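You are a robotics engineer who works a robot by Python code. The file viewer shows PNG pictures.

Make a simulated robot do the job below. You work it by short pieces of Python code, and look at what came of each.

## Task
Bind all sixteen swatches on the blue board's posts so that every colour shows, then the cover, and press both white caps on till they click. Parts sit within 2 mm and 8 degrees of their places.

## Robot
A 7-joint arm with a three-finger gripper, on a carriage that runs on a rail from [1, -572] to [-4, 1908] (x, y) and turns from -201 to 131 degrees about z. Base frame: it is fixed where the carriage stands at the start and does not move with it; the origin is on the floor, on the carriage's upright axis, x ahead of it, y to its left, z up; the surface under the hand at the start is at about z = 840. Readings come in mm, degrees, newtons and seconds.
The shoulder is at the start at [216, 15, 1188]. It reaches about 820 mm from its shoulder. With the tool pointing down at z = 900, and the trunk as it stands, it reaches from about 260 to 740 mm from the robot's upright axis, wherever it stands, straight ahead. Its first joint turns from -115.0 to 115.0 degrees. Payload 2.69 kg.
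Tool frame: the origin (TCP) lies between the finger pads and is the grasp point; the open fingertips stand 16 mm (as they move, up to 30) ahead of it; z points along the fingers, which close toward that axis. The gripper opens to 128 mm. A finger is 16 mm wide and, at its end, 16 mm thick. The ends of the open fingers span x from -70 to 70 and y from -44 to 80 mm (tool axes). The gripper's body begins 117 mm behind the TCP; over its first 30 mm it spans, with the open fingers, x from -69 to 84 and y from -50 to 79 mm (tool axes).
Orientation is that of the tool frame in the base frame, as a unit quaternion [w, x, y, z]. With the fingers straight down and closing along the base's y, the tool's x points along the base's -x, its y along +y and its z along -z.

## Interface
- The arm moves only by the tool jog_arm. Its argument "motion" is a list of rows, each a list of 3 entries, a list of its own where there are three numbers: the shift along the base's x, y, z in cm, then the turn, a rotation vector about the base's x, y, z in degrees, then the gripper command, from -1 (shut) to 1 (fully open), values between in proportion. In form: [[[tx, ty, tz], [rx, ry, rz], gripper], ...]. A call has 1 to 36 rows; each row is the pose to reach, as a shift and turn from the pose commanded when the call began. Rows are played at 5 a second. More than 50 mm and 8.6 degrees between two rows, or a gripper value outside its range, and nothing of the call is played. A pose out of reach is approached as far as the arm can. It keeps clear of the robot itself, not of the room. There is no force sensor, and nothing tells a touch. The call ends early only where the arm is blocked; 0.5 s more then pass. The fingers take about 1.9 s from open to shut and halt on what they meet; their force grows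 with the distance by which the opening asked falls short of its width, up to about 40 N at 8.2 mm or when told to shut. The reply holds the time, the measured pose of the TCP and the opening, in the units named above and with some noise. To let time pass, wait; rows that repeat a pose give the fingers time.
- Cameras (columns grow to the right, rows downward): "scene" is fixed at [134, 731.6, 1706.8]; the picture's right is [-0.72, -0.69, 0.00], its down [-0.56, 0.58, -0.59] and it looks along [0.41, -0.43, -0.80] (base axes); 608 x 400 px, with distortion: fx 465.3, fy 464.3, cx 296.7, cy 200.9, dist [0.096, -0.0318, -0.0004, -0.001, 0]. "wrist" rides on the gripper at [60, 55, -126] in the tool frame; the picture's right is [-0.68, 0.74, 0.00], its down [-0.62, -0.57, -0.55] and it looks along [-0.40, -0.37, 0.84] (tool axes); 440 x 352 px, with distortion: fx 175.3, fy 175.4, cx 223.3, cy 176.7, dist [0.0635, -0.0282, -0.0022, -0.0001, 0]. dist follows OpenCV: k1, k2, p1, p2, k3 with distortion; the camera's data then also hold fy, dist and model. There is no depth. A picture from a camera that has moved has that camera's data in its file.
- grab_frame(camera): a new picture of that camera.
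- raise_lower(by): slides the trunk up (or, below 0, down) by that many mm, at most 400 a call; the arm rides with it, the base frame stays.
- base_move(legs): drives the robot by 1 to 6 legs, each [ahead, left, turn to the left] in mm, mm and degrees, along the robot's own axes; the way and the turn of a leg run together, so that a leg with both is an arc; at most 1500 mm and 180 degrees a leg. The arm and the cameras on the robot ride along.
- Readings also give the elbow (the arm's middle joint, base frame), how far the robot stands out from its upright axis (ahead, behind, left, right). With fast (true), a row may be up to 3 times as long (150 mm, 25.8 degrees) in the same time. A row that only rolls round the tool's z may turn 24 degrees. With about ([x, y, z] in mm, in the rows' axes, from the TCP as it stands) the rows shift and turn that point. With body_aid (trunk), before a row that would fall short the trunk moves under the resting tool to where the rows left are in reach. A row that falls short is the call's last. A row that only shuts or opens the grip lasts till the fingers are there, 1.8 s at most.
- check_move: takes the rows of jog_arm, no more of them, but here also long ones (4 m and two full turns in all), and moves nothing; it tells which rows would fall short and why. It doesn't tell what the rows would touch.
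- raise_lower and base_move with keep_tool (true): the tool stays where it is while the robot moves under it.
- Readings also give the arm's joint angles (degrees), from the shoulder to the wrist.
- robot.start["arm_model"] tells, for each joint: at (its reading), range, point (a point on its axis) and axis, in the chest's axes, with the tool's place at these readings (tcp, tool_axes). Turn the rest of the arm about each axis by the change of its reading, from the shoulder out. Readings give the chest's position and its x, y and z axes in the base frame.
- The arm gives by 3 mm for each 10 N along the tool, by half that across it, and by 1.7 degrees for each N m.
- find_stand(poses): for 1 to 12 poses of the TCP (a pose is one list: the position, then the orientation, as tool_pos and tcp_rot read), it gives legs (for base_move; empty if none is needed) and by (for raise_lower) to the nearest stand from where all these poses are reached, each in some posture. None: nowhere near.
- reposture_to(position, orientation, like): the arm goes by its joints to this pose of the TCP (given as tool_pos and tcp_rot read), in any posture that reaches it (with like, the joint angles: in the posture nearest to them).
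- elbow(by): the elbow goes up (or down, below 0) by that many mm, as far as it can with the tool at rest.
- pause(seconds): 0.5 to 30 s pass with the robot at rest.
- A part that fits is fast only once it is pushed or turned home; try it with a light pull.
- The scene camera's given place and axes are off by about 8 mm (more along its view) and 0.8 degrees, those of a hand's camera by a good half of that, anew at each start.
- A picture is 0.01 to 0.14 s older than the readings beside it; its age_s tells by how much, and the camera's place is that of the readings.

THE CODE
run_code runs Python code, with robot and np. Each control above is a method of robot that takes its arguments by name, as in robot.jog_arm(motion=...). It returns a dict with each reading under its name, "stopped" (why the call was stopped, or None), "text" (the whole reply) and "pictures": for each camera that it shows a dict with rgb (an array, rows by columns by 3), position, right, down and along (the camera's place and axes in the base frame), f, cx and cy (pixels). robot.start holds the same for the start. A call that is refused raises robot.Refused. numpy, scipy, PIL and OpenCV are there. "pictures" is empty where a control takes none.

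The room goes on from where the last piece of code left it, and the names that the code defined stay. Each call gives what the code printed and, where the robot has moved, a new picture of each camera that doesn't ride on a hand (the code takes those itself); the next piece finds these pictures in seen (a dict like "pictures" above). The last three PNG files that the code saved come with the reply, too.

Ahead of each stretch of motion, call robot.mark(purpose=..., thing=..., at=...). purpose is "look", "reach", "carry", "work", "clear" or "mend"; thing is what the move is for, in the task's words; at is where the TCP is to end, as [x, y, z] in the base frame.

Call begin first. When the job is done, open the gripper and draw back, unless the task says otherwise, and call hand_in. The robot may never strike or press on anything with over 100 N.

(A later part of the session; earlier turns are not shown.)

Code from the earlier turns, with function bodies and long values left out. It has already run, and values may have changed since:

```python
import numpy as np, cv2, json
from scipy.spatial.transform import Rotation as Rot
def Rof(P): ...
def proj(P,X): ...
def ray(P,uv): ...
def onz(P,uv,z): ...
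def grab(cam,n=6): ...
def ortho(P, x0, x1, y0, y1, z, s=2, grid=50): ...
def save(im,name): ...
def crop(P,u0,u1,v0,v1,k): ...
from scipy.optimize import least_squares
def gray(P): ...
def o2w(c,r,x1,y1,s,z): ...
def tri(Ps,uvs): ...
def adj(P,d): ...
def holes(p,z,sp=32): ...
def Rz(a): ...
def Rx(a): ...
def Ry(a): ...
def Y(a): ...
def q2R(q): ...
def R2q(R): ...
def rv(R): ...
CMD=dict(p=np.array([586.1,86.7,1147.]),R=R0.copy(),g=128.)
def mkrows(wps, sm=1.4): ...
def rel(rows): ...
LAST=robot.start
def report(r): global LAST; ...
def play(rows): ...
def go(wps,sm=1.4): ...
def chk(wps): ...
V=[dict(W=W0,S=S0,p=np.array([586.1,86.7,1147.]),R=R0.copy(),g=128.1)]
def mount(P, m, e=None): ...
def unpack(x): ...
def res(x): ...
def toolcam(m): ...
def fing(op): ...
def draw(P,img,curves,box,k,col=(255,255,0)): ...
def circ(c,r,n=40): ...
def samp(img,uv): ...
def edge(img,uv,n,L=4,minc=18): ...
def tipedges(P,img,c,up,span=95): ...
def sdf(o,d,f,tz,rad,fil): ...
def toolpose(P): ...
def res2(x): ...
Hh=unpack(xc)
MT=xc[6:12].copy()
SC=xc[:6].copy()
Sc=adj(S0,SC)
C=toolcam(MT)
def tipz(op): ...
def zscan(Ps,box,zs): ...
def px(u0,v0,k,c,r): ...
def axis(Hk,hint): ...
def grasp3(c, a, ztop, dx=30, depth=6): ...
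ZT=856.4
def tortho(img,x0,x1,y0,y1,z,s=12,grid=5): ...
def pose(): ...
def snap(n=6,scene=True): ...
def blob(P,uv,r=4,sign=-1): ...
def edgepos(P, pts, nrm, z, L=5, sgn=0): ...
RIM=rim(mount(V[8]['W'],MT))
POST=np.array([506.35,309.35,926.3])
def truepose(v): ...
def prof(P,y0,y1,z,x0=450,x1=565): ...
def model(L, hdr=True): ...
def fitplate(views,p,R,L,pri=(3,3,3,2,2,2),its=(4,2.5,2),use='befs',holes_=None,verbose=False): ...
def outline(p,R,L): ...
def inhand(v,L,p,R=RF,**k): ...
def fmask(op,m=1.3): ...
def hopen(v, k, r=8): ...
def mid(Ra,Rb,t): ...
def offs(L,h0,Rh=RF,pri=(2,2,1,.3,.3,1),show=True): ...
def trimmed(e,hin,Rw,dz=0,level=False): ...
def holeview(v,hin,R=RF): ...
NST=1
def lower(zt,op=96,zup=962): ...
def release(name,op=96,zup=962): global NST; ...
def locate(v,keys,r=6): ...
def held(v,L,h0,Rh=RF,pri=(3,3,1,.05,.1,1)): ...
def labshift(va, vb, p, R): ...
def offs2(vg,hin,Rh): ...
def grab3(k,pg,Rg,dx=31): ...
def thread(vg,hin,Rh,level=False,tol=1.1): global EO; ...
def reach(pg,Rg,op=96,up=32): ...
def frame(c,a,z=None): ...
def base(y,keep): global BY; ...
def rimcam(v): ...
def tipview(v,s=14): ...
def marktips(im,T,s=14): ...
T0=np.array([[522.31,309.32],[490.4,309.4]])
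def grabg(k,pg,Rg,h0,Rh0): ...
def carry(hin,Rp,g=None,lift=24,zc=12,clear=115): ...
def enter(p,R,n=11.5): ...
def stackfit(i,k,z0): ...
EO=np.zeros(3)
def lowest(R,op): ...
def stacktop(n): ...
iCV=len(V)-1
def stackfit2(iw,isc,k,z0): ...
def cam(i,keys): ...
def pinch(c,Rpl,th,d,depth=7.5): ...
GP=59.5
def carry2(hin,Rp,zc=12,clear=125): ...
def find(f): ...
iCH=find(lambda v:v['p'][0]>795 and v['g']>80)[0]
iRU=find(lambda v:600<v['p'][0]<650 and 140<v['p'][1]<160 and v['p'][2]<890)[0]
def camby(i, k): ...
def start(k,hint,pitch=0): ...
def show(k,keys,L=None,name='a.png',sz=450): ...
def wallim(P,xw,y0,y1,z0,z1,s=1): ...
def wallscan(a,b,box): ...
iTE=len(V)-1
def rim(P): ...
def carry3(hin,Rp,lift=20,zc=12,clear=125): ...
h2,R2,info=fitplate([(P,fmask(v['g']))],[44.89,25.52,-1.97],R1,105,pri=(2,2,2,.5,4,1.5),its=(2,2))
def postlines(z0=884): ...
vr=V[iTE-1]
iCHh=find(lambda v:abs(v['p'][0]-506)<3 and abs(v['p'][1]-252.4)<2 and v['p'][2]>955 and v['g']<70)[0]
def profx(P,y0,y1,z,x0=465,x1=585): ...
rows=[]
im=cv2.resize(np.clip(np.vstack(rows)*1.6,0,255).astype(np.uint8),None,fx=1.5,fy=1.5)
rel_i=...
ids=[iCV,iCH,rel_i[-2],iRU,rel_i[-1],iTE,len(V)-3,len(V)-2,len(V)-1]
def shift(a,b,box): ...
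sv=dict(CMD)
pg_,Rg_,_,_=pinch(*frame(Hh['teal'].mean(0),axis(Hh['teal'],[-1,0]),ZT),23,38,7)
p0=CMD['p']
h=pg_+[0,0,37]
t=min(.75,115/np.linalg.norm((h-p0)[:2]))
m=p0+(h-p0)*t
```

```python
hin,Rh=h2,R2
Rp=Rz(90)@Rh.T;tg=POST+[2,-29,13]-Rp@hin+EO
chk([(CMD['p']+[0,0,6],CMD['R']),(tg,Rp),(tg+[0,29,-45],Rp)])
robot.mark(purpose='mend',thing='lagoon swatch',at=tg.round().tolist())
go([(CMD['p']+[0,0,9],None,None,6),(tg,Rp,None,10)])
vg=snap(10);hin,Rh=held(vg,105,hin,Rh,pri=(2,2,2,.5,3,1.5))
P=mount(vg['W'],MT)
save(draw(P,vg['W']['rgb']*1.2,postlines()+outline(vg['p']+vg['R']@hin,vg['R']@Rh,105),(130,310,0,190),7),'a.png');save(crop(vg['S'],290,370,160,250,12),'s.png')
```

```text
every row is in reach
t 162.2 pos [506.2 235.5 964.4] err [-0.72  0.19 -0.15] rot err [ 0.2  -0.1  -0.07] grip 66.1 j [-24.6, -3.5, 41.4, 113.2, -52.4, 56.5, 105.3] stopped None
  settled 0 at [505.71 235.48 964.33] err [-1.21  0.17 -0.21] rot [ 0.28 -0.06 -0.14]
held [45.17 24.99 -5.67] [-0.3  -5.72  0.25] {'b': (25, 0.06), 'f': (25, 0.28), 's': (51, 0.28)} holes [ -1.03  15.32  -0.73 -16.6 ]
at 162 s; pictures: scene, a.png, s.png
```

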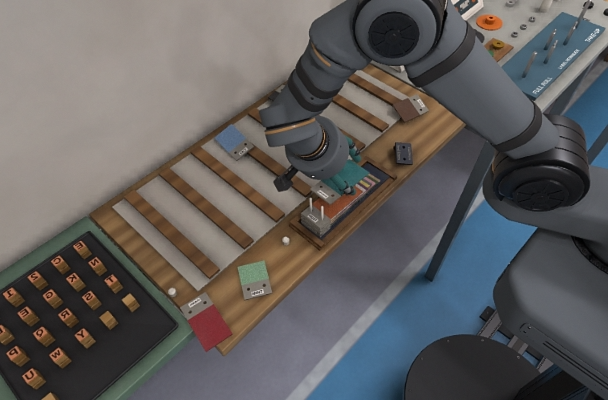

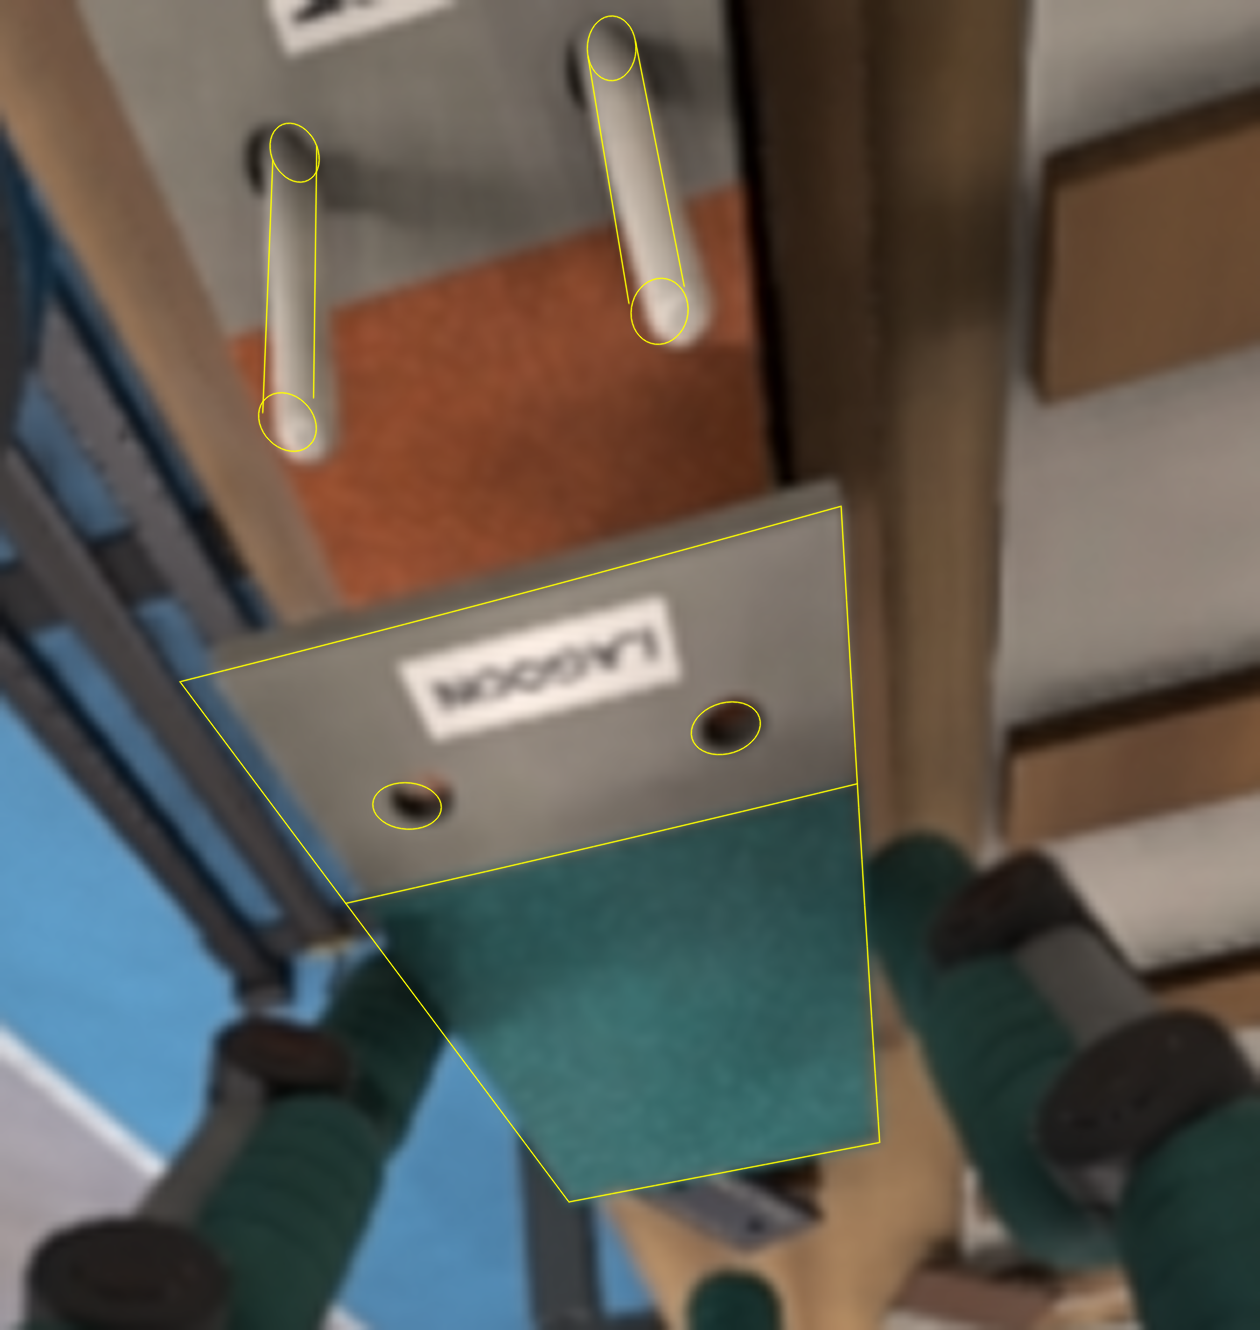

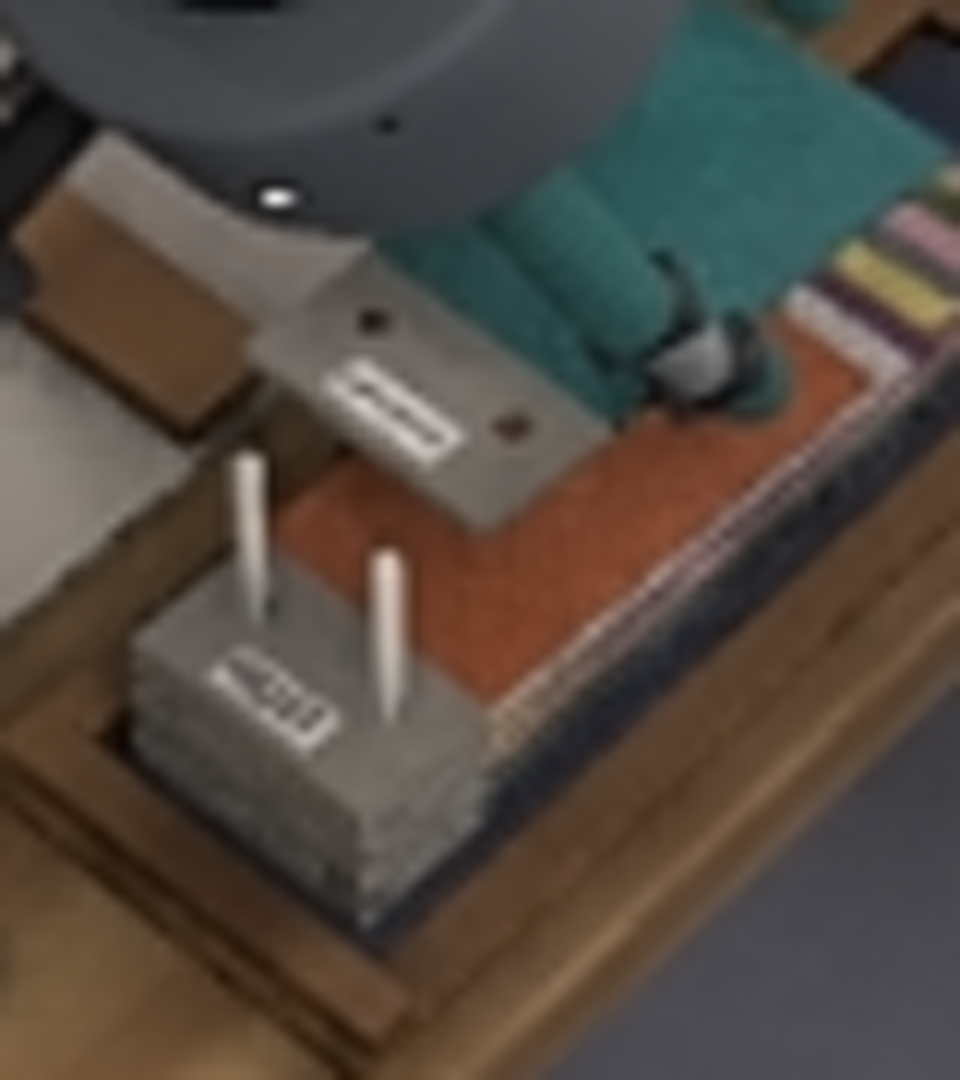

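```python
Pw=mount(vg['W'],MT);Ss=adj(vg['S'],SC)
tips=[tri([Pw,Ss],[px(130,0,7,*a),px(290,160,12,*b)]) for a,b in (((679,318),(249,466)),((301,432),(386,563)))];print(tips)
feet=[tri([Pw,Ss],[px(130,0,7,*a),px(290,160,12,*b)]) for a,b in (((612,58),(258,612)),((293,160),(392,712)))];print(feet)
Pt=dict(C);Pt['rgb']=vg['W']['rgb']
X=np.array([[20,-28,0],[20,28,0],[-12,-28,0],[-12,28,0],[-105,-28,0],[-105,28,0],[0,-16,0],[0,16,0.]])
U=np.array([px(130,0,7,*u) for u in ((841,507),(213,672),(857,784),(368,900),(879,1142),(569,1202),(728,723),(419,800))])
def f(d):
    R=R2@Rot.from_rotvec(np.radians(d[3:])).as_matrix();return (proj(Pt,X@R.T+h2+d[:3])-U).ravel()
q=least_squares(f,np.zeros(6));hp=h2+q.x[:3];Rq=R2@Rot.from_rotvec(np.radians(q.x[3:])).as_matrix();print(hp,q.x[3:],q.fun.round(1))
hin,Rh,info=fitplate([(Pt,fmask(66))],hp,Rq,105,pri=(1,1,1,.5,1,1),its=(1.5,1.5));print(hin,rv(R2.T@Rh),info)
print('world',vg['p']+vg['R']@hin,rv(vg['R']@Rh@Rz(-90)))
print('tri',[tri([Pw,Ss],[U[j],blob(Ss,px(290,160,12,*b),3)]) for j,b in ((6,(373,320)),(7,(512,427)))])
save(draw(Pt,vg['W']['rgb']*1.2,outline(hin,Rh,105),(140,280,55,185),9),'a.png')
```

```text
[(array([523.79, 309.23, 926.6 ]), np.float64(0.47395733002885976)), (array([491.87, 310.05, 929.09]), np.float64(0.13633905547985958))]
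[(array([522.22, 308.21, 882.77]), np.float64(0.02408494793467586)), (array([489.95, 308.81, 884.34]), np.float64(0.2129873446857711))]
[44.21 25.    0.11] [ 0.05 -4.31 -0.12] [-0.   0.2 -0.2  0.4 -0.2 -0.6 -0.8 -0.6 -0.3  0.3  0.5  0.1  0.3  0.3  0.7 -0.1]
[43.9  24.88 -0.24] [ 0.07 -4.53 -0.06] {'b': (25, 0.06), 'f': (25, 0.25), 's': (52, 0.12)}
world [505.96 278.79 938.43] [ 4.81  0.   -0.19]
tri [(array([522.01, 280.79, 940.75]), np.float64(0.647654706794441)), (array([489.91, 280.13, 939.48]), np.float64(0.2231733430241057))]
at 162 s; pictures: a.png
```

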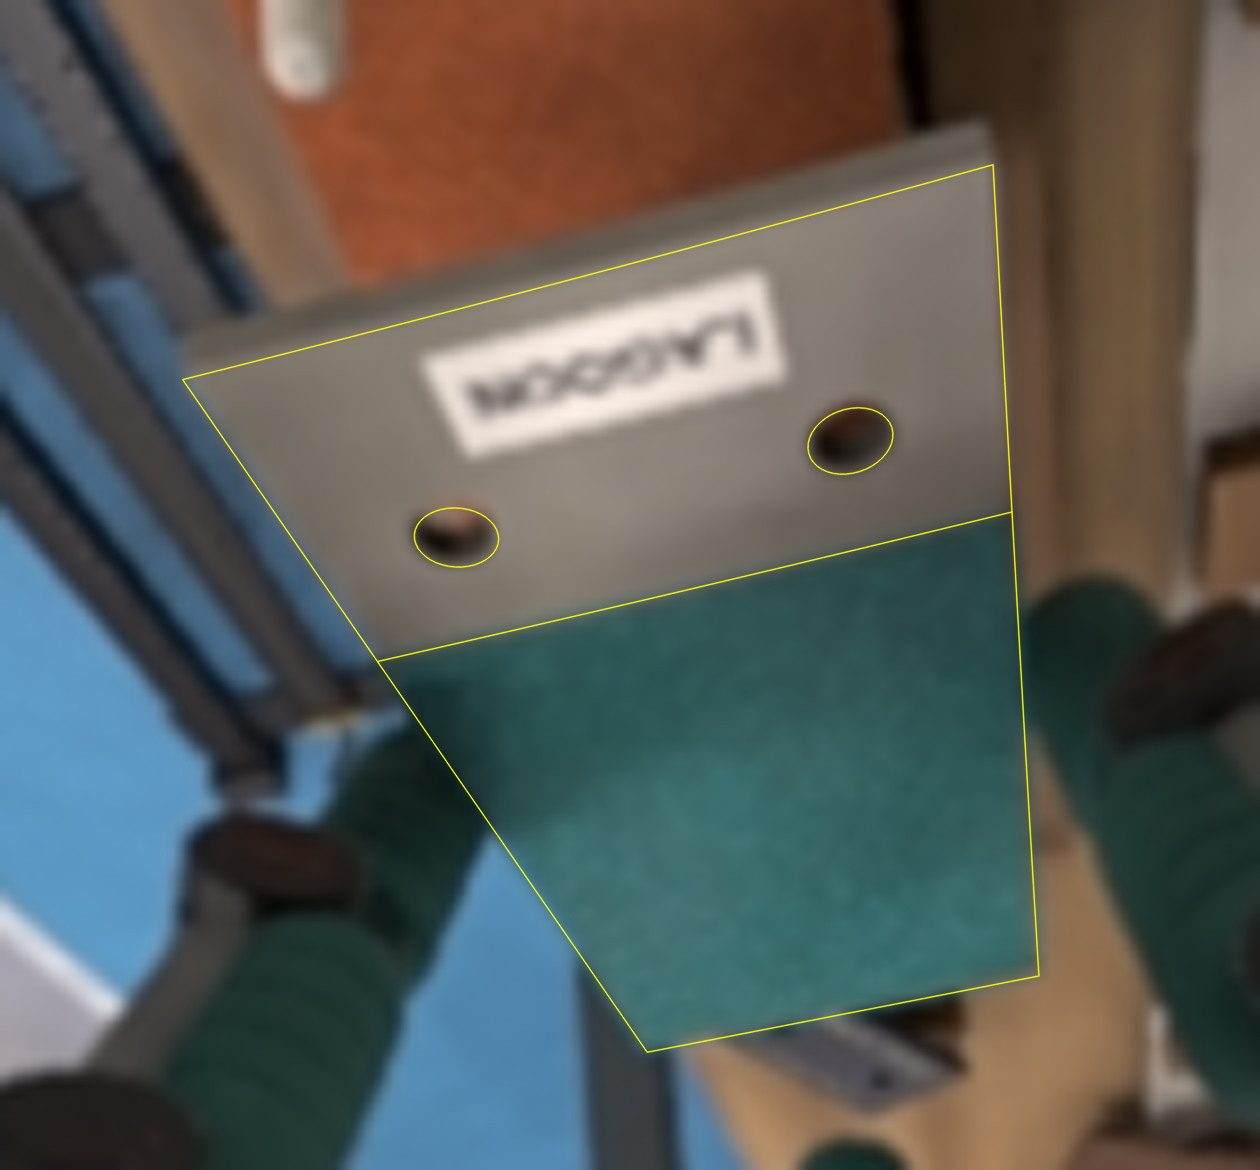

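```python
vA=vg;PA=mount(vA['W'],MT)
sh=[blob(Ss,px(290,160,12,*b),3) for b in ((373,320),(512,427))]
hA=np.array([tri([PA,Ss],[proj(Pt,hin+Rh@[0,-16*s,-.8]),sh[j]])[0] for j,s in enumerate((1,-1))]);TP=np.array([t[0] for t in tips])
print('holes',hA,'tips',TP)
# edge points on fixed things in view A
def epts(P,segs):
    out=[]
    for a,b,z,n in segs:
        for t in np.linspace(0,1,n):
            X=np.r_[np.array(a)*(1-t)+np.array(b)*t,z];uv=proj(P,X);d=np.r_[np.array(b)-a,0.];d/=np.linalg.norm(d)
            if uv[1]<3.5: continue
            tt=proj(P,X+d)-uv;nn=np.array([tt[1],-tt[0]]);nn/=np.linalg.norm(nn);e=edge(P['rgb'],uv,nn,2.5,15)
            if e is not None: out.append((onz(P,e,z)[0],d))
    return out
def reloc(P,E,t0=np.zeros(3)):
    t=t0.copy()
    for Ls in (3,2):
        Q=adj(P,np.r_[t,0,0,0]);ob=[]
        for X,d in E:
            uv=proj(Q,X);tt=proj(Q,X+d)-uv;nn=np.array([tt[1],-tt[0]]);nn/=np.linalg.norm(nn);e=edge(P['rgb'],uv,nn,Ls,15)
            if e is not None: ob.append((X,e,nn))
        X,e,nn=[np.array([o[i] for o in ob]) for i in range(3)]
        q=least_squares(lambda t:np.r_[((proj(adj(P,np.r_[t,0,0,0]),X)-e)*nn).sum(1)/.25,(t-t0)/1.2],t,loss='soft_l1');t=q.x
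    return t,len(ob),np.median(abs(q.fun[:-3]))*.25
save(np.hstack([np.clip(ortho(PA,470,620,230,335,z,7,10)*1.3,0,255) for z in (884.5,852.4)]),'a.png')
```

```text
holes [[522.22 280.53 940.39]
 [490.31 279.58 938.65]] tips [[523.79 309.23 926.6 ]
 [491.87 310.05 929.09]]
at 162 s; pictures: a.png
```

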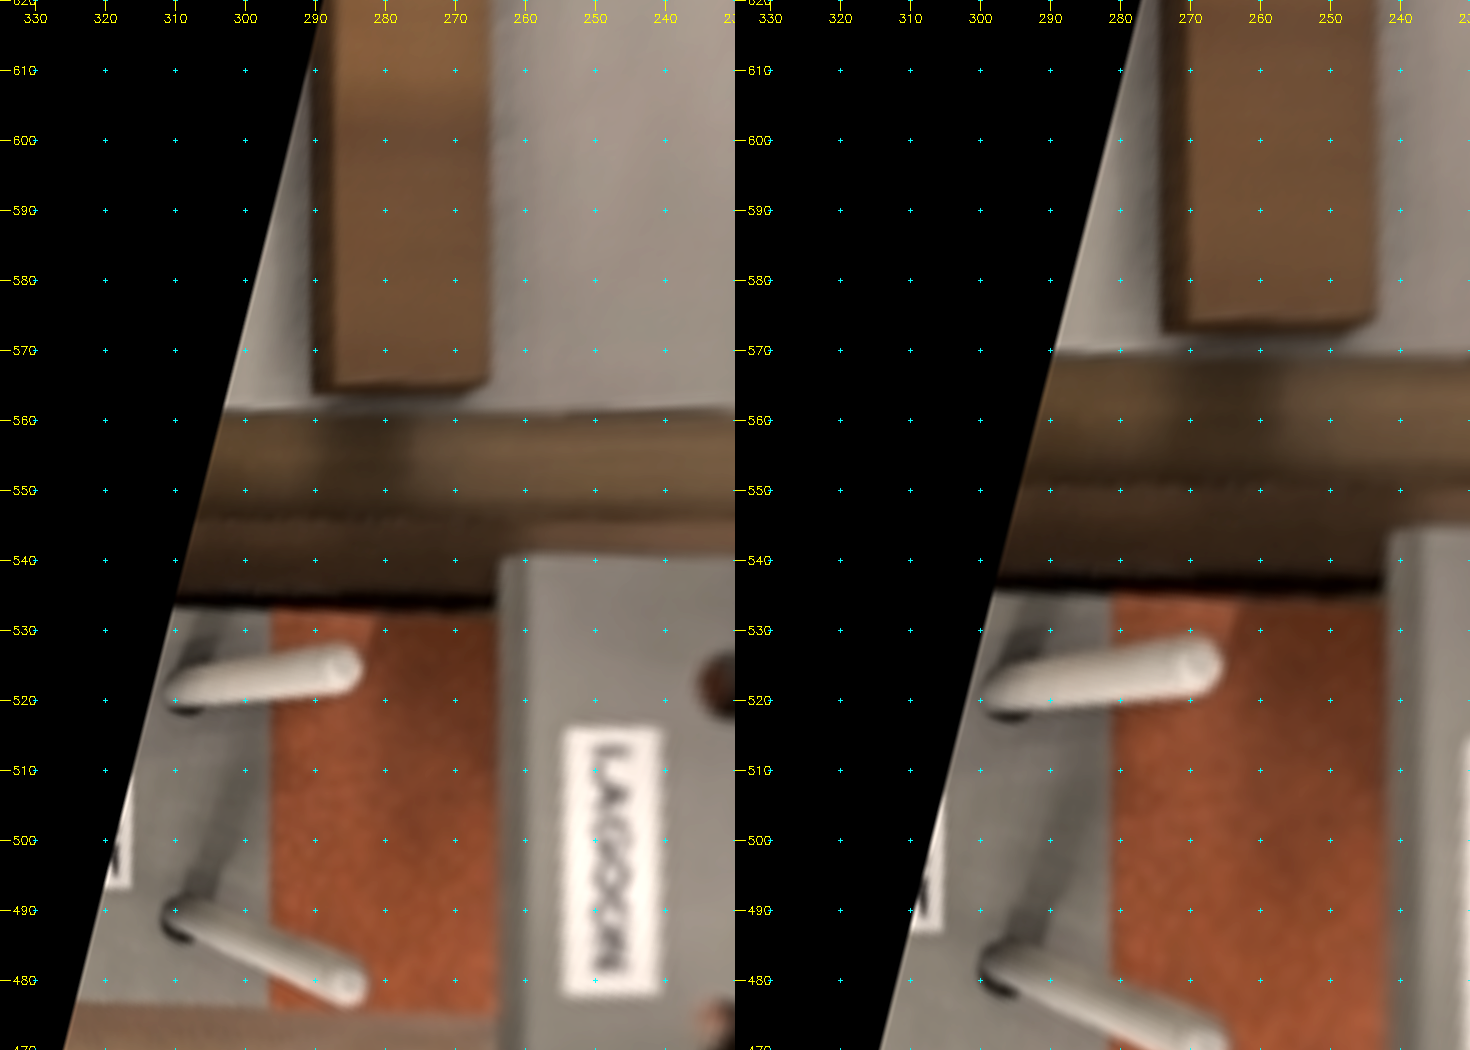

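```python
EA=epts(PA,[((495,316.3),(504,316.3),884.5,10),((493.3,316.8),(493.3,318.5),884.5,3),((578,242.8),(615,242.8),852.4,15),((578,270.3),(612,270.3),852.4,15),((574.5,250),(574.5,266),852.4,10),((569.5,235),(569.5,250),852.4,8)])
print(len(EA),reloc(PA,EA))
hA0=vA['p']+vA['R']@hin;D=np.array([1.55,29.3,-4.7])
Rn=Rx(-3.3)@CMD['R'];tg=CMD['p']+CMD['R']@hin+D-Rn@hin
go([(tg+[0,0,3],Rn,None,12),(tg,Rn,None,4)])
def offs3():
    v=snap(10);P=mount(v['W'],MT);t,n,r=reloc(P,EA);s=labshift(vg,v,hin,Rh);h=v['p']+t+v['R']@hin
    S=adj(v['S'],SC);hs_=hA+(h-hA0);su=np.array([blob(S,u,3) for u in proj(S,hs_)])
    print('reloc',t,n,round(r,2),'label',s,'left to go',hA0+D-h,'scene px miss',((su-proj(S,hs_))-(np.array(sh)-proj(S,hA))).ravel(),'turn',rv(v['R']@Rh@Rz(-90)))
    cs=[np.array([X]) for X,d in EA]
    save(draw(adj(P,np.r_[t,0,0,0]),v['W']['rgb']*1.2,cs,(130,330,0,160),7),'a.png');return hA0+D-h
d=offs3()
```

```text
57 (array([-0.  ,  0.01,  0.02]), 57, np.float64(0.01040553002097936))
t 163.6 pos [507.5 267.2 963.1] err [-0.97  1.02  0.81] rot err [ 0.14  0.05 -0.12] grip 66.1 j [-27.9, -4.7, 46.2, 105.5, -52.7, 64.4, 104.0] stopped None
  settled 0 at [508.41 265.47 962.97] err [-0.06 -0.71  0.68] rot [ 0.07  0.1  -0.2 ]
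reloc [-0.86  0.23 -2.56] 55 0.11 label [0.02 0.04] left to go [-0.25  0.74  1.82] scene px miss [  nan   nan -0.55 -0.17] turn [ 1.3   0.16 -0.26]
at 164 s; pictures: scene, a.png
```

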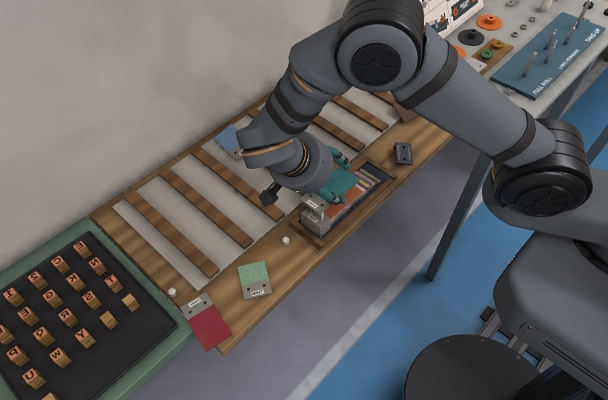

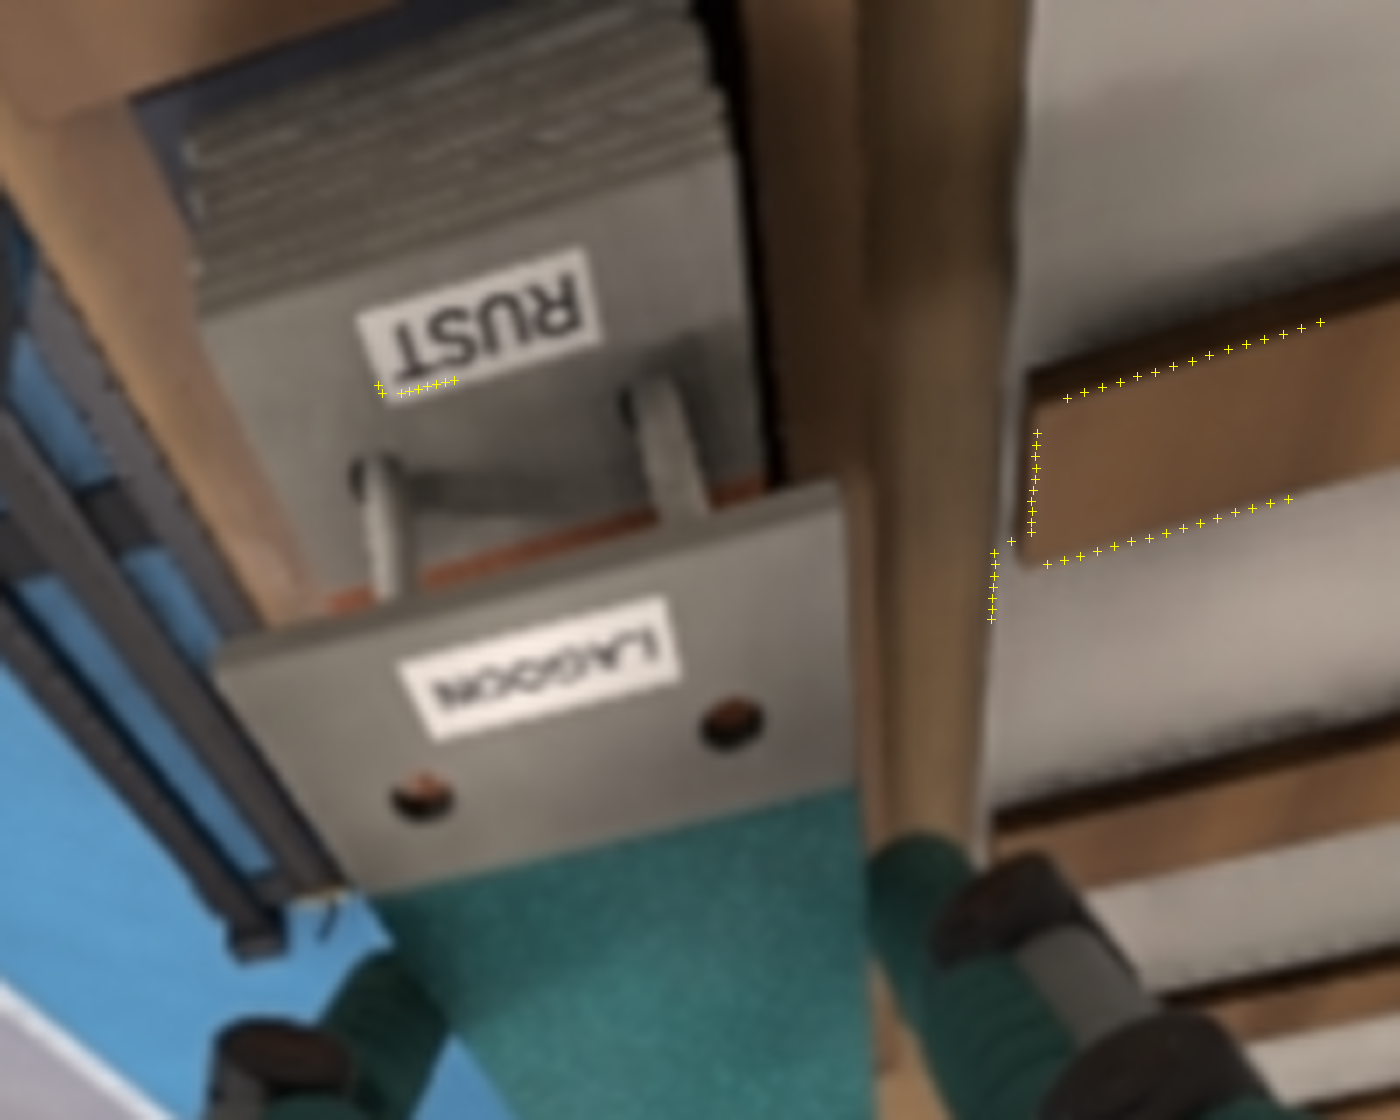

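```python
def scene_shift(vB):
    out=[]
    for v_ in (vA,vB):
        Rw=v_['R']@Rh;c=v_['p']+v_['R']@hin+(hA.mean(0)+[0,0,.8]-hA0)
        X=c+np.arange(21,-8,-.5)[:,None,None]*Rw[:,0]+np.arange(26,-10,-.5)[None,:,None]*Rw[:,1]
        im=cv2.remap(gray(v_['S']),*[proj(Sc,X)[...,j].astype(np.float32) for j in (0,1)],cv2.INTER_CUBIC);out.append((im,c,Rw))
    cc,Wm=cv2.findTransformECC(out[0][0],out[1][0],np.eye(2,3,dtype=np.float32),cv2.MOTION_TRANSLATION,(3,80,1e-6),None,5)
    c,Rw=out[1][1:];s=-.5*(Wm[1,2]*Rw[:,0]+Wm[0,2]*Rw[:,1]);return proj(Sc,c+s),c,cc
EA=epts(PA,[((495,316.3),(504,316.3),884.5,10),((500,296.3),(516,296.3),884.5,14),((578,242.8),(615,242.8),852.4,15),((578,270.3),(612,270.3),852.4,15),((574.5,250),(574.5,266),852.4,10),((477,300),(477,318),885.5,10),((533.5,300),(533.5,307),883.5,5)])
def offs3(v):
    P=mount(v['W'],MT);uS,c,cc=scene_shift(v);h=v['p']+v['R']@hin
    hc=hA0+(v['cmd']['p']+v['cmd']['R']@hin)-(vA['cmd']['p']+vA['cmd']['R']@hin);t=hc-h
    for Ls in (3,2):
        Q=adj(P,np.r_[t,0,0,0]);ob=[]
        for X,d in EA:
            uv=proj(Q,X);tt=proj(Q,X+d)-uv;nn=np.array([tt[1],-tt[0]]);nn/=np.linalg.norm(nn);e=edge(P['rgb'],uv,nn,Ls,15)
            if e is not None: ob.append((X,e,nn))
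        X,e,nn=[np.array([o[i] for o in ob]) for i in range(3)]
        q=least_squares(lambda t:np.r_[((proj(adj(P,np.r_[t,0,0,0]),X)-e)*nn).sum(1)/.8,(h+t-hc)/.8,(proj(Sc,c+t)-uS)/.15],t,loss='soft_l1');t=q.x
    print('t',t,'cc',round(cc,2),'res',q.fun[-5:],np.median(abs(q.fun[:-5]))*.8,'left to go',hA0+D-h-t);return hA0+D-h-t
d=offs3(V[-1])
```

```text
t [-0.61  1.5  -0.93] cc 0.96 res [ 0.62  0.66 -0.25 -0.53 -0.75] 0.11057305424240482 left to go [-0.5  -0.52  0.2 ]
at 164 s; pictures: none, as the robot has not moved
```

```python
robot.mark(purpose='carry',thing='lagoon swatch',at=[507,266,925])
p=CMD['p']+[-.45,-.25,0];R=CMD['R']
play([(p+[0,0,-z],R,GP) for z in (.5,2,3.7,5.4,7)])
v=snap();print(labshift(vg,v,hin,Rh));save(crop(dict(rgb=v['W']['rgb']*1.3),160,260,60,140,12),'a.png')
```

```text
t 164.9 pos [507.6 265.7 954.9] err [-0.42 -0.23 -0.39] rot err [ 0.14  0.05 -0.12] grip 66.1 j [-27.9, -4.8, 47.3, 105.7, -52.8, 63.1, 105.2] stopped None
  settled 0 at [507.62 265.51 956.04] err [-0.4  -0.42  0.75] rot [ 0.12  0.08 -0.16]
[0.02 0.04]
at 165 s; pictures: scene, a.png
```

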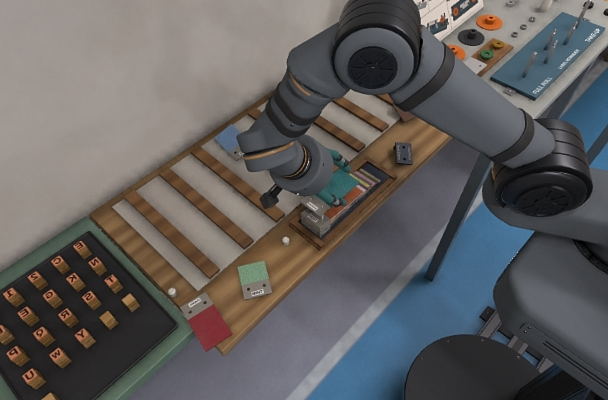

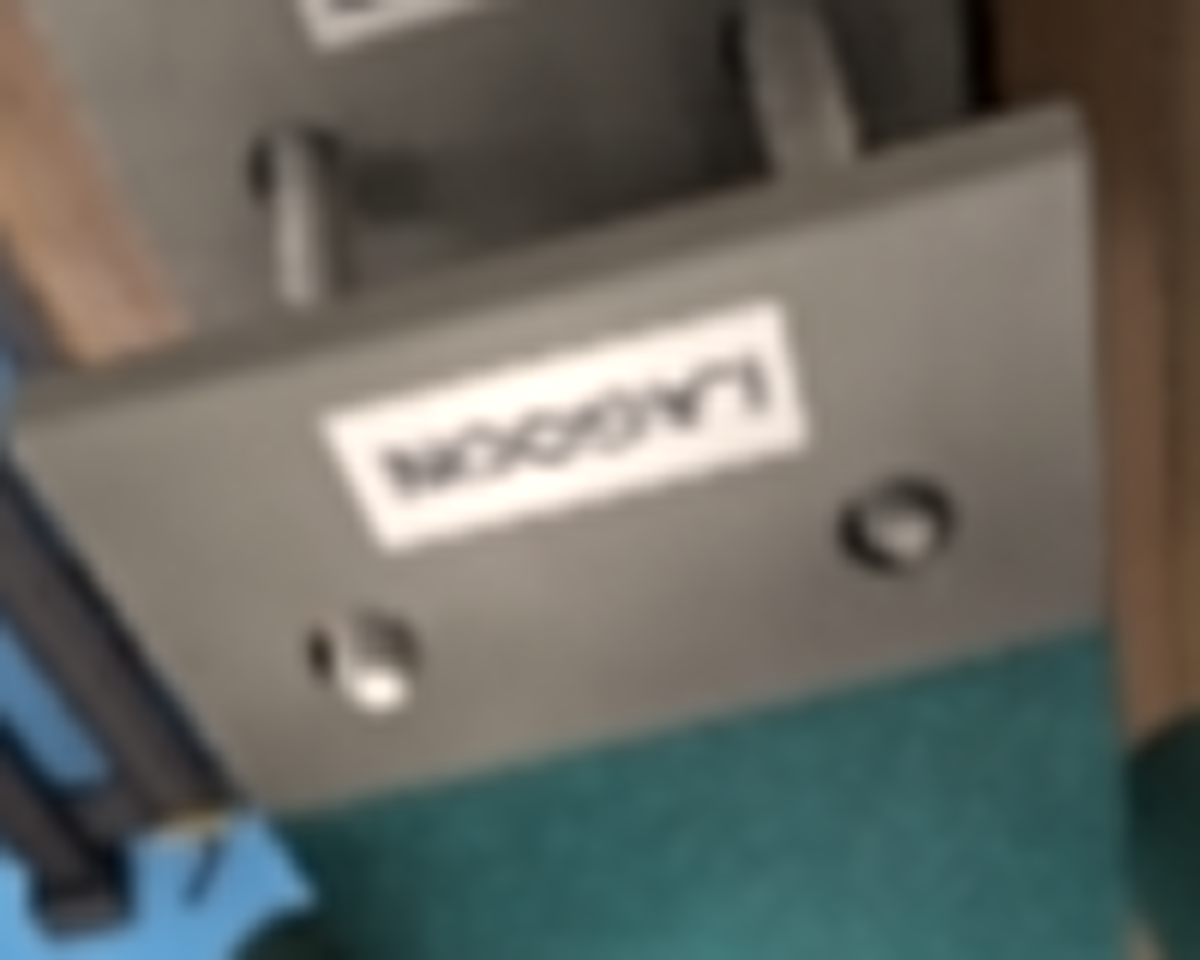

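```python
p=CMD['p'].copy();zt=887-lowest(CMD['R'],67);print(zt)
go([(np.r_[p[0]-.5,p[1],zt+5],None,None,12),(np.r_[p[0]-.7,p[1],zt],None,None,6)])
v=snap();print(labshift(vg,v,hin,Rh));save(crop(v['W'],0,440,0,352,3),'w.png')
release('lagoon swatch',88,round(939-lowest(CMD['R'],88)))
```

```text
927.1975219882272
t 166.2 pos [506.1 264.5 926.6] err [-1.22 -1.43 -0.6 ] rot err [ 0.14  0.05 -0.12] grip 66.1 j [-27.7, -5.0, 51.9, 105.0, -53.3, 59.4, 109.3] stopped None
  settled 0 at [506.72 264.01 927.63] err [-0.6  -1.92  0.44] rot [ 0.14  0.17 -0.12]
[ 0.02 -0.05]
t 167.0 pos [506.1 264.5 926.7] err [-1.22 -1.43 -0.5 ] rot err [ 0.14  0.05 -0.12] grip 87.8 j [-27.7, -5.0, 51.8, 105.0, -53.3, 59.4, 109.3] stopped None
t 168.2 pos [506.1 266.6 979.9] err [-1.22  0.67 -0.1 ] rot err [ 0.2   0.15 -0.15] grip 87.8 j [-27.8, -5.0, 43.2, 106.2, -52.3, 66.6, 101.6] stopped None
  settled 0 at [506.92 266.62 980.21] err [-0.4   0.69  0.21] rot [ 0.17  0.01 -0.06]
at 168 s; pictures: scene, w.png, r.png
```

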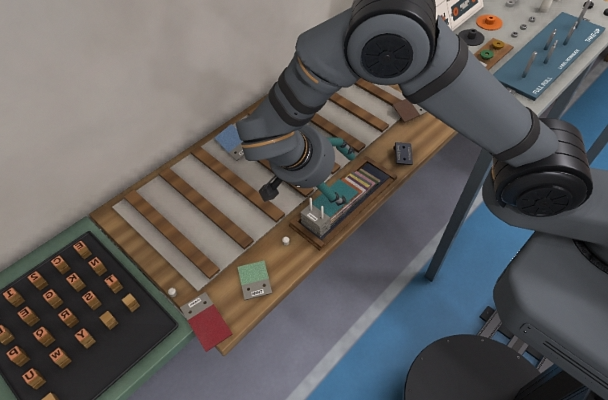

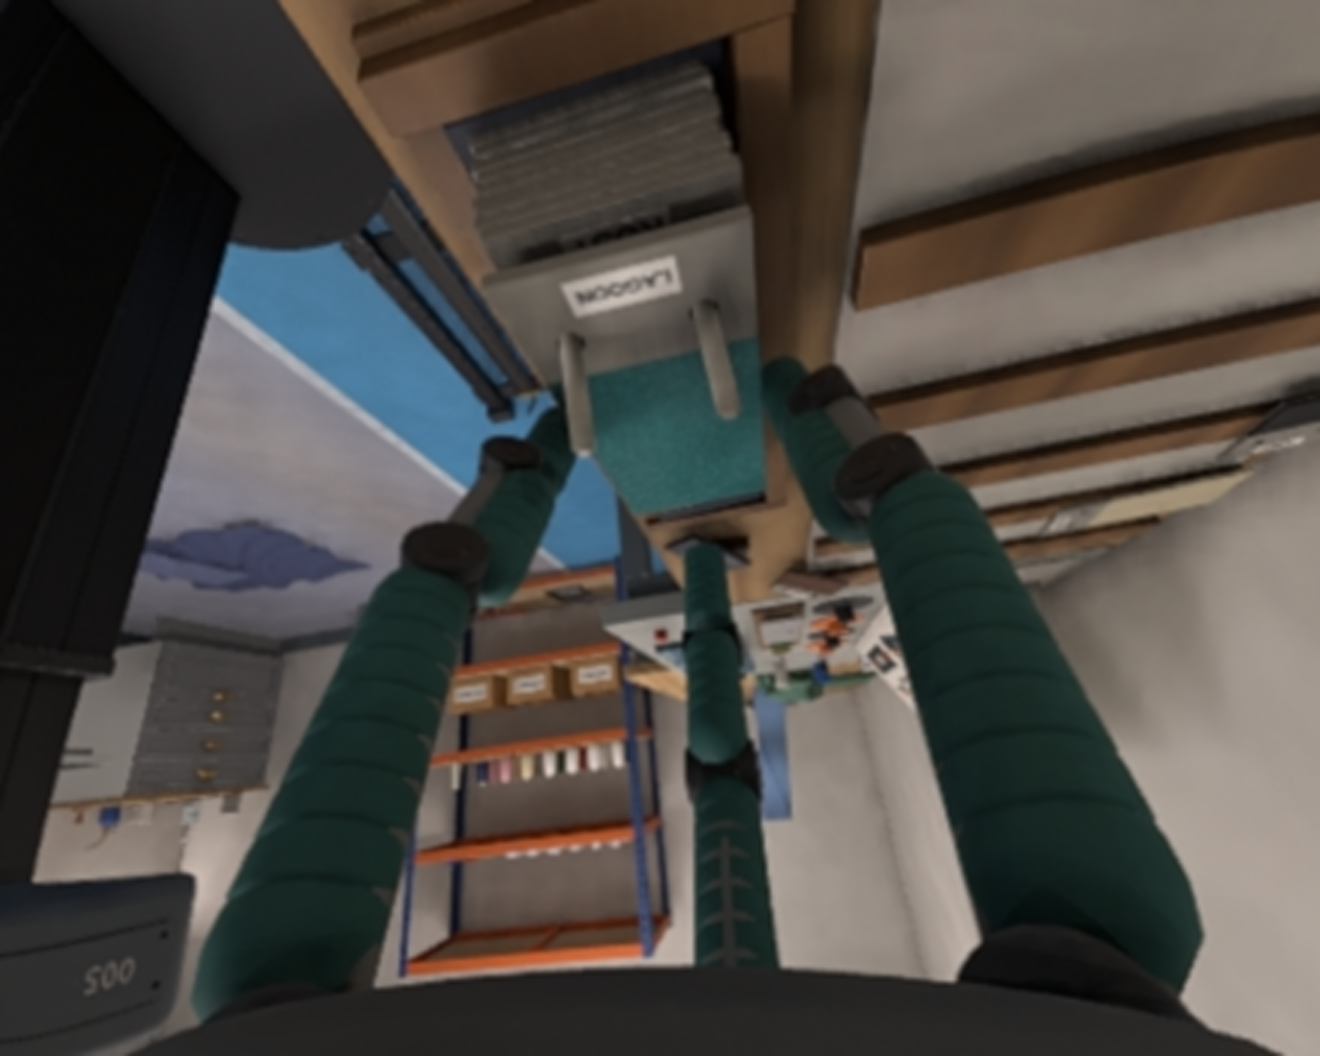

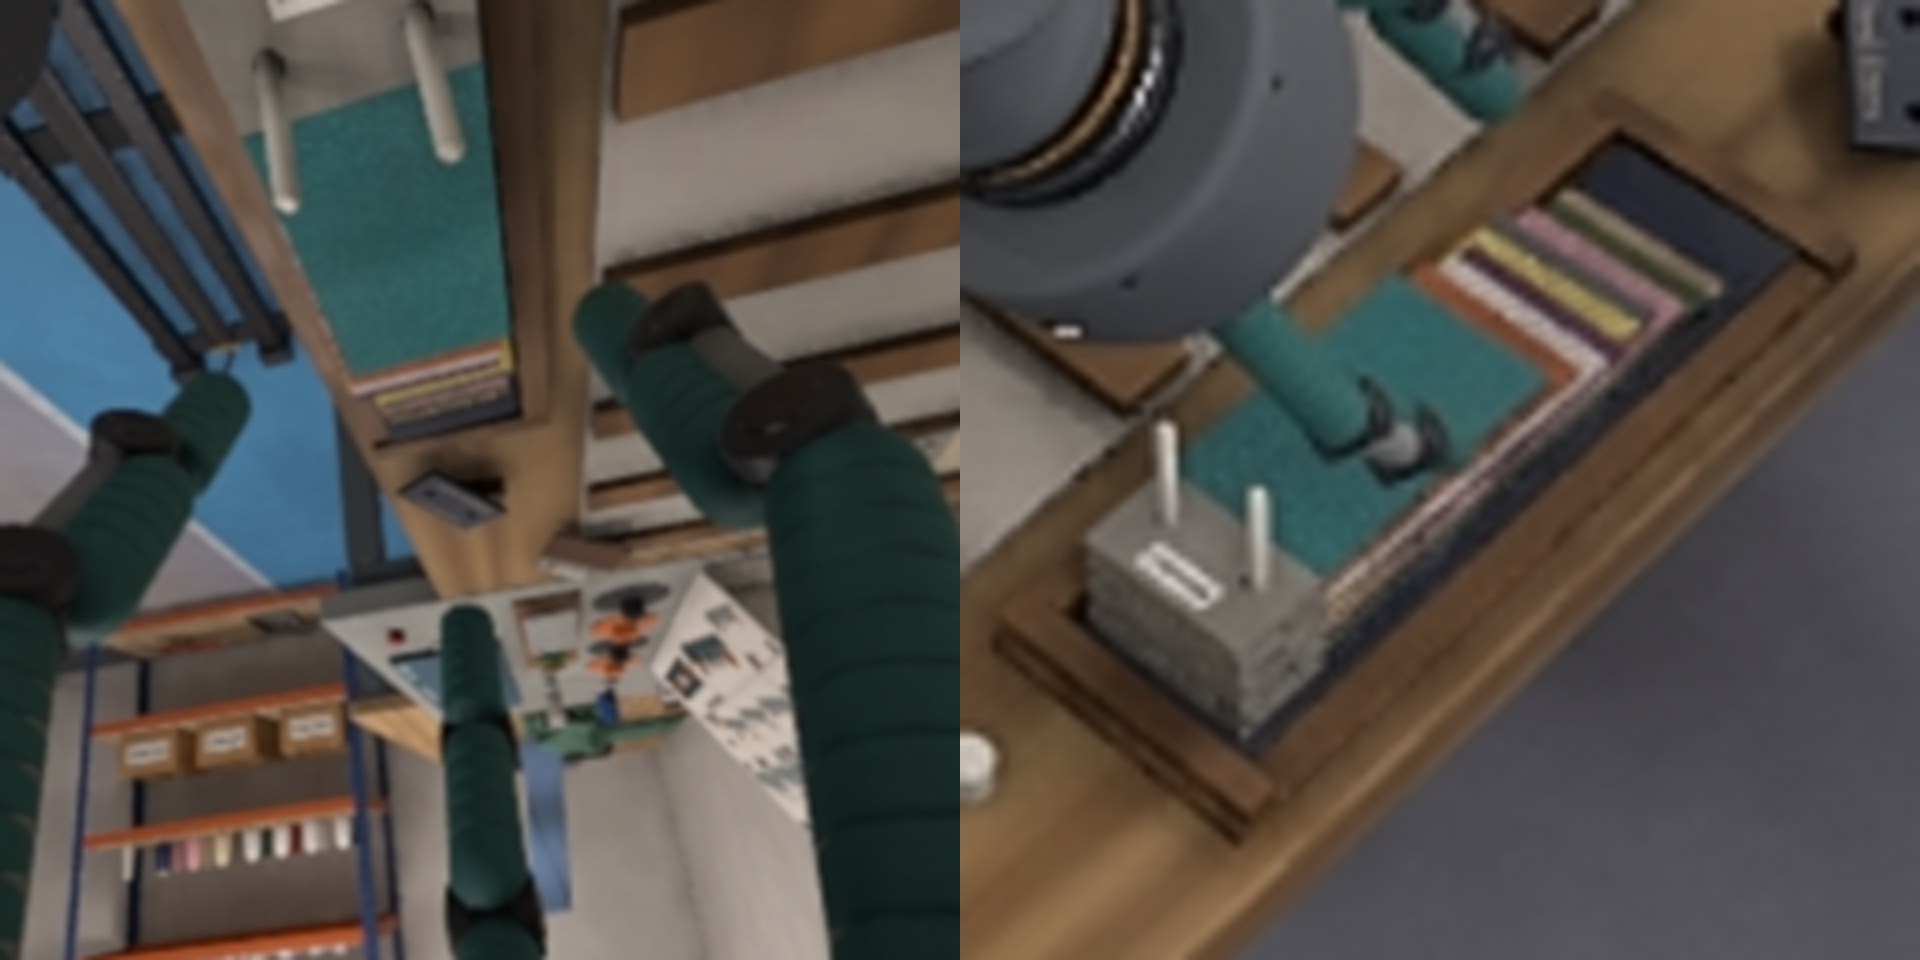

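```python
def handpts(op):
    R=op/2+8;tz=tipz(op);P=[];r=[]
    for a in np.radians([90,-30,210]):
        e=np.array([np.cos(a),np.sin(a),0]);f=np.array([-np.sin(a),np.cos(a),0])
        for z in np.r_[tz,np.arange(tz-4,tz-64,-4)]:
            for an in np.arange(0,6.28,.524): P.append(e*(R+8*np.cos(an))+f*8*np.sin(an)+[0,0,z]);r.append(0)
        P.append(e*R+[0,0,tz]);r.append(0)
        for (r0,z0,r1,z1,rad) in ((R+8,tz-34,R+8,tz-66,8.),(R+5,tz-68,47,-108,9.)):
            for t in np.linspace(0,1,8): P.append(e*(r0+(r1-r0)*t)+[0,0,z0+(z1-z0)*t]);r.append(rad)
    for an in np.arange(0,6.28,.3):
        for rr,z in ((51,-117),(25,-117),(51,-180)): P.append([rr*np.cos(an),rr*np.sin(an),z]);r.append(0)
    P+=[[66,61,-140],[-52,30,-150]];r+=[25,22]
    return np.array(P,float),np.array(r,float)
def clear(rows,plate=None,say=True):
    seq=[(CMD['p'],CMD['R'],CMD['g'])]+list(rows);out=dict(post=99,stack=99,wall=99,low=9999)
    for a,b in zip(seq[:-1],seq[1:]):
        for t in np.linspace(0,1,6)[1:]:
            p=a[0]+(b[0]-a[0])*t;R=mid(a[1],b[1],t);P,r=handpts(max(a[2]+(b[2]-a[2])*t,LAST['grip_width'] if plate else 0))
            X=P@R.T+p
            for s in (1,-1):
                d=np.hypot(np.maximum(np.hypot(X[:,0]-POST[0]-16*s,X[:,1]-POST[1])-2.5,0),np.maximum(X[:,2]-928,0))-r;out['post']=min(out['post'],d.min())
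            for n in range(NST):
                lo=np.array([POST[0]-29,POST[1]-195+10*n,840]);hi=np.array([POST[0]+29,POST[1]+21,stacktop(n+1)])
                out['stack']=min(out['stack'],(np.linalg.norm(np.maximum(np.maximum(lo-X,X-hi),0),axis=1)-r).min())
            out['wall']=min(out['wall'],(897-X[:,0]-r).min());out['low']=min(out['low'],(X[:,2]-r).min())
    if say: print('clearance',{k:round(float(v),1) for k,v in out.items()})
    return out
def go(wps,sm=1.4,need=5):
    rows=mkrows(wps,sm);c=clear(rows,plate=LAST['grip_width']>CMD['g']+2)
    assert c['post']>=need and c['wall']>=min(need,3),'path too close'
    return play(rows)
pn=np.array([495,215,848.3+16])
chk([(np.array([495,215,955.]),Y(-90)),(pn,Y(-90)),(pn+[8,0,0],Y(-90))])
robot.mark(purpose='mend',thing='blue board',at=[503,215,864])
go([((495,222,958),Y(-90),128,30),(pn+[0,0,25],Y(-90),128,30),(pn+[0,0,6],Y(-90),128,12)])
v=snap();P=mount(v['W'],MT);ex=539+edgepos(P,np.c_[np.full(30,539),np.linspace(250,290,30)],[1,0],852,sgn=1);print('far rim',ex)
save(crop(v['W'],0,440,0,352,3),'w.png');save(crop(dict(rgb=v['S']['rgb']*1.3),290,410,150,255,10),'s.png')
```

```text
every row is in reach
clearance {'post': 30.8, 'stack': 10.4, 'wall': 99.0, 'low': 854.3}
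t 170.8 pos [493.4 216.1 870.9] err [-1.6  1.1  0.6] rot err [ 0.16 -0.   -0.08] grip 127.8 j [-11.1, 4.2, 46.4, 129.7, 1.1, 4.4, 94.3] stopped None
  settled 0 at [493.58 215.38 870.08] err [-1.42  0.38 -0.22] rot [ 0.12 -0.1  -0.13]
far rim 538.0547030833376
at 171 s; pictures: scene, w.png, s.png
```

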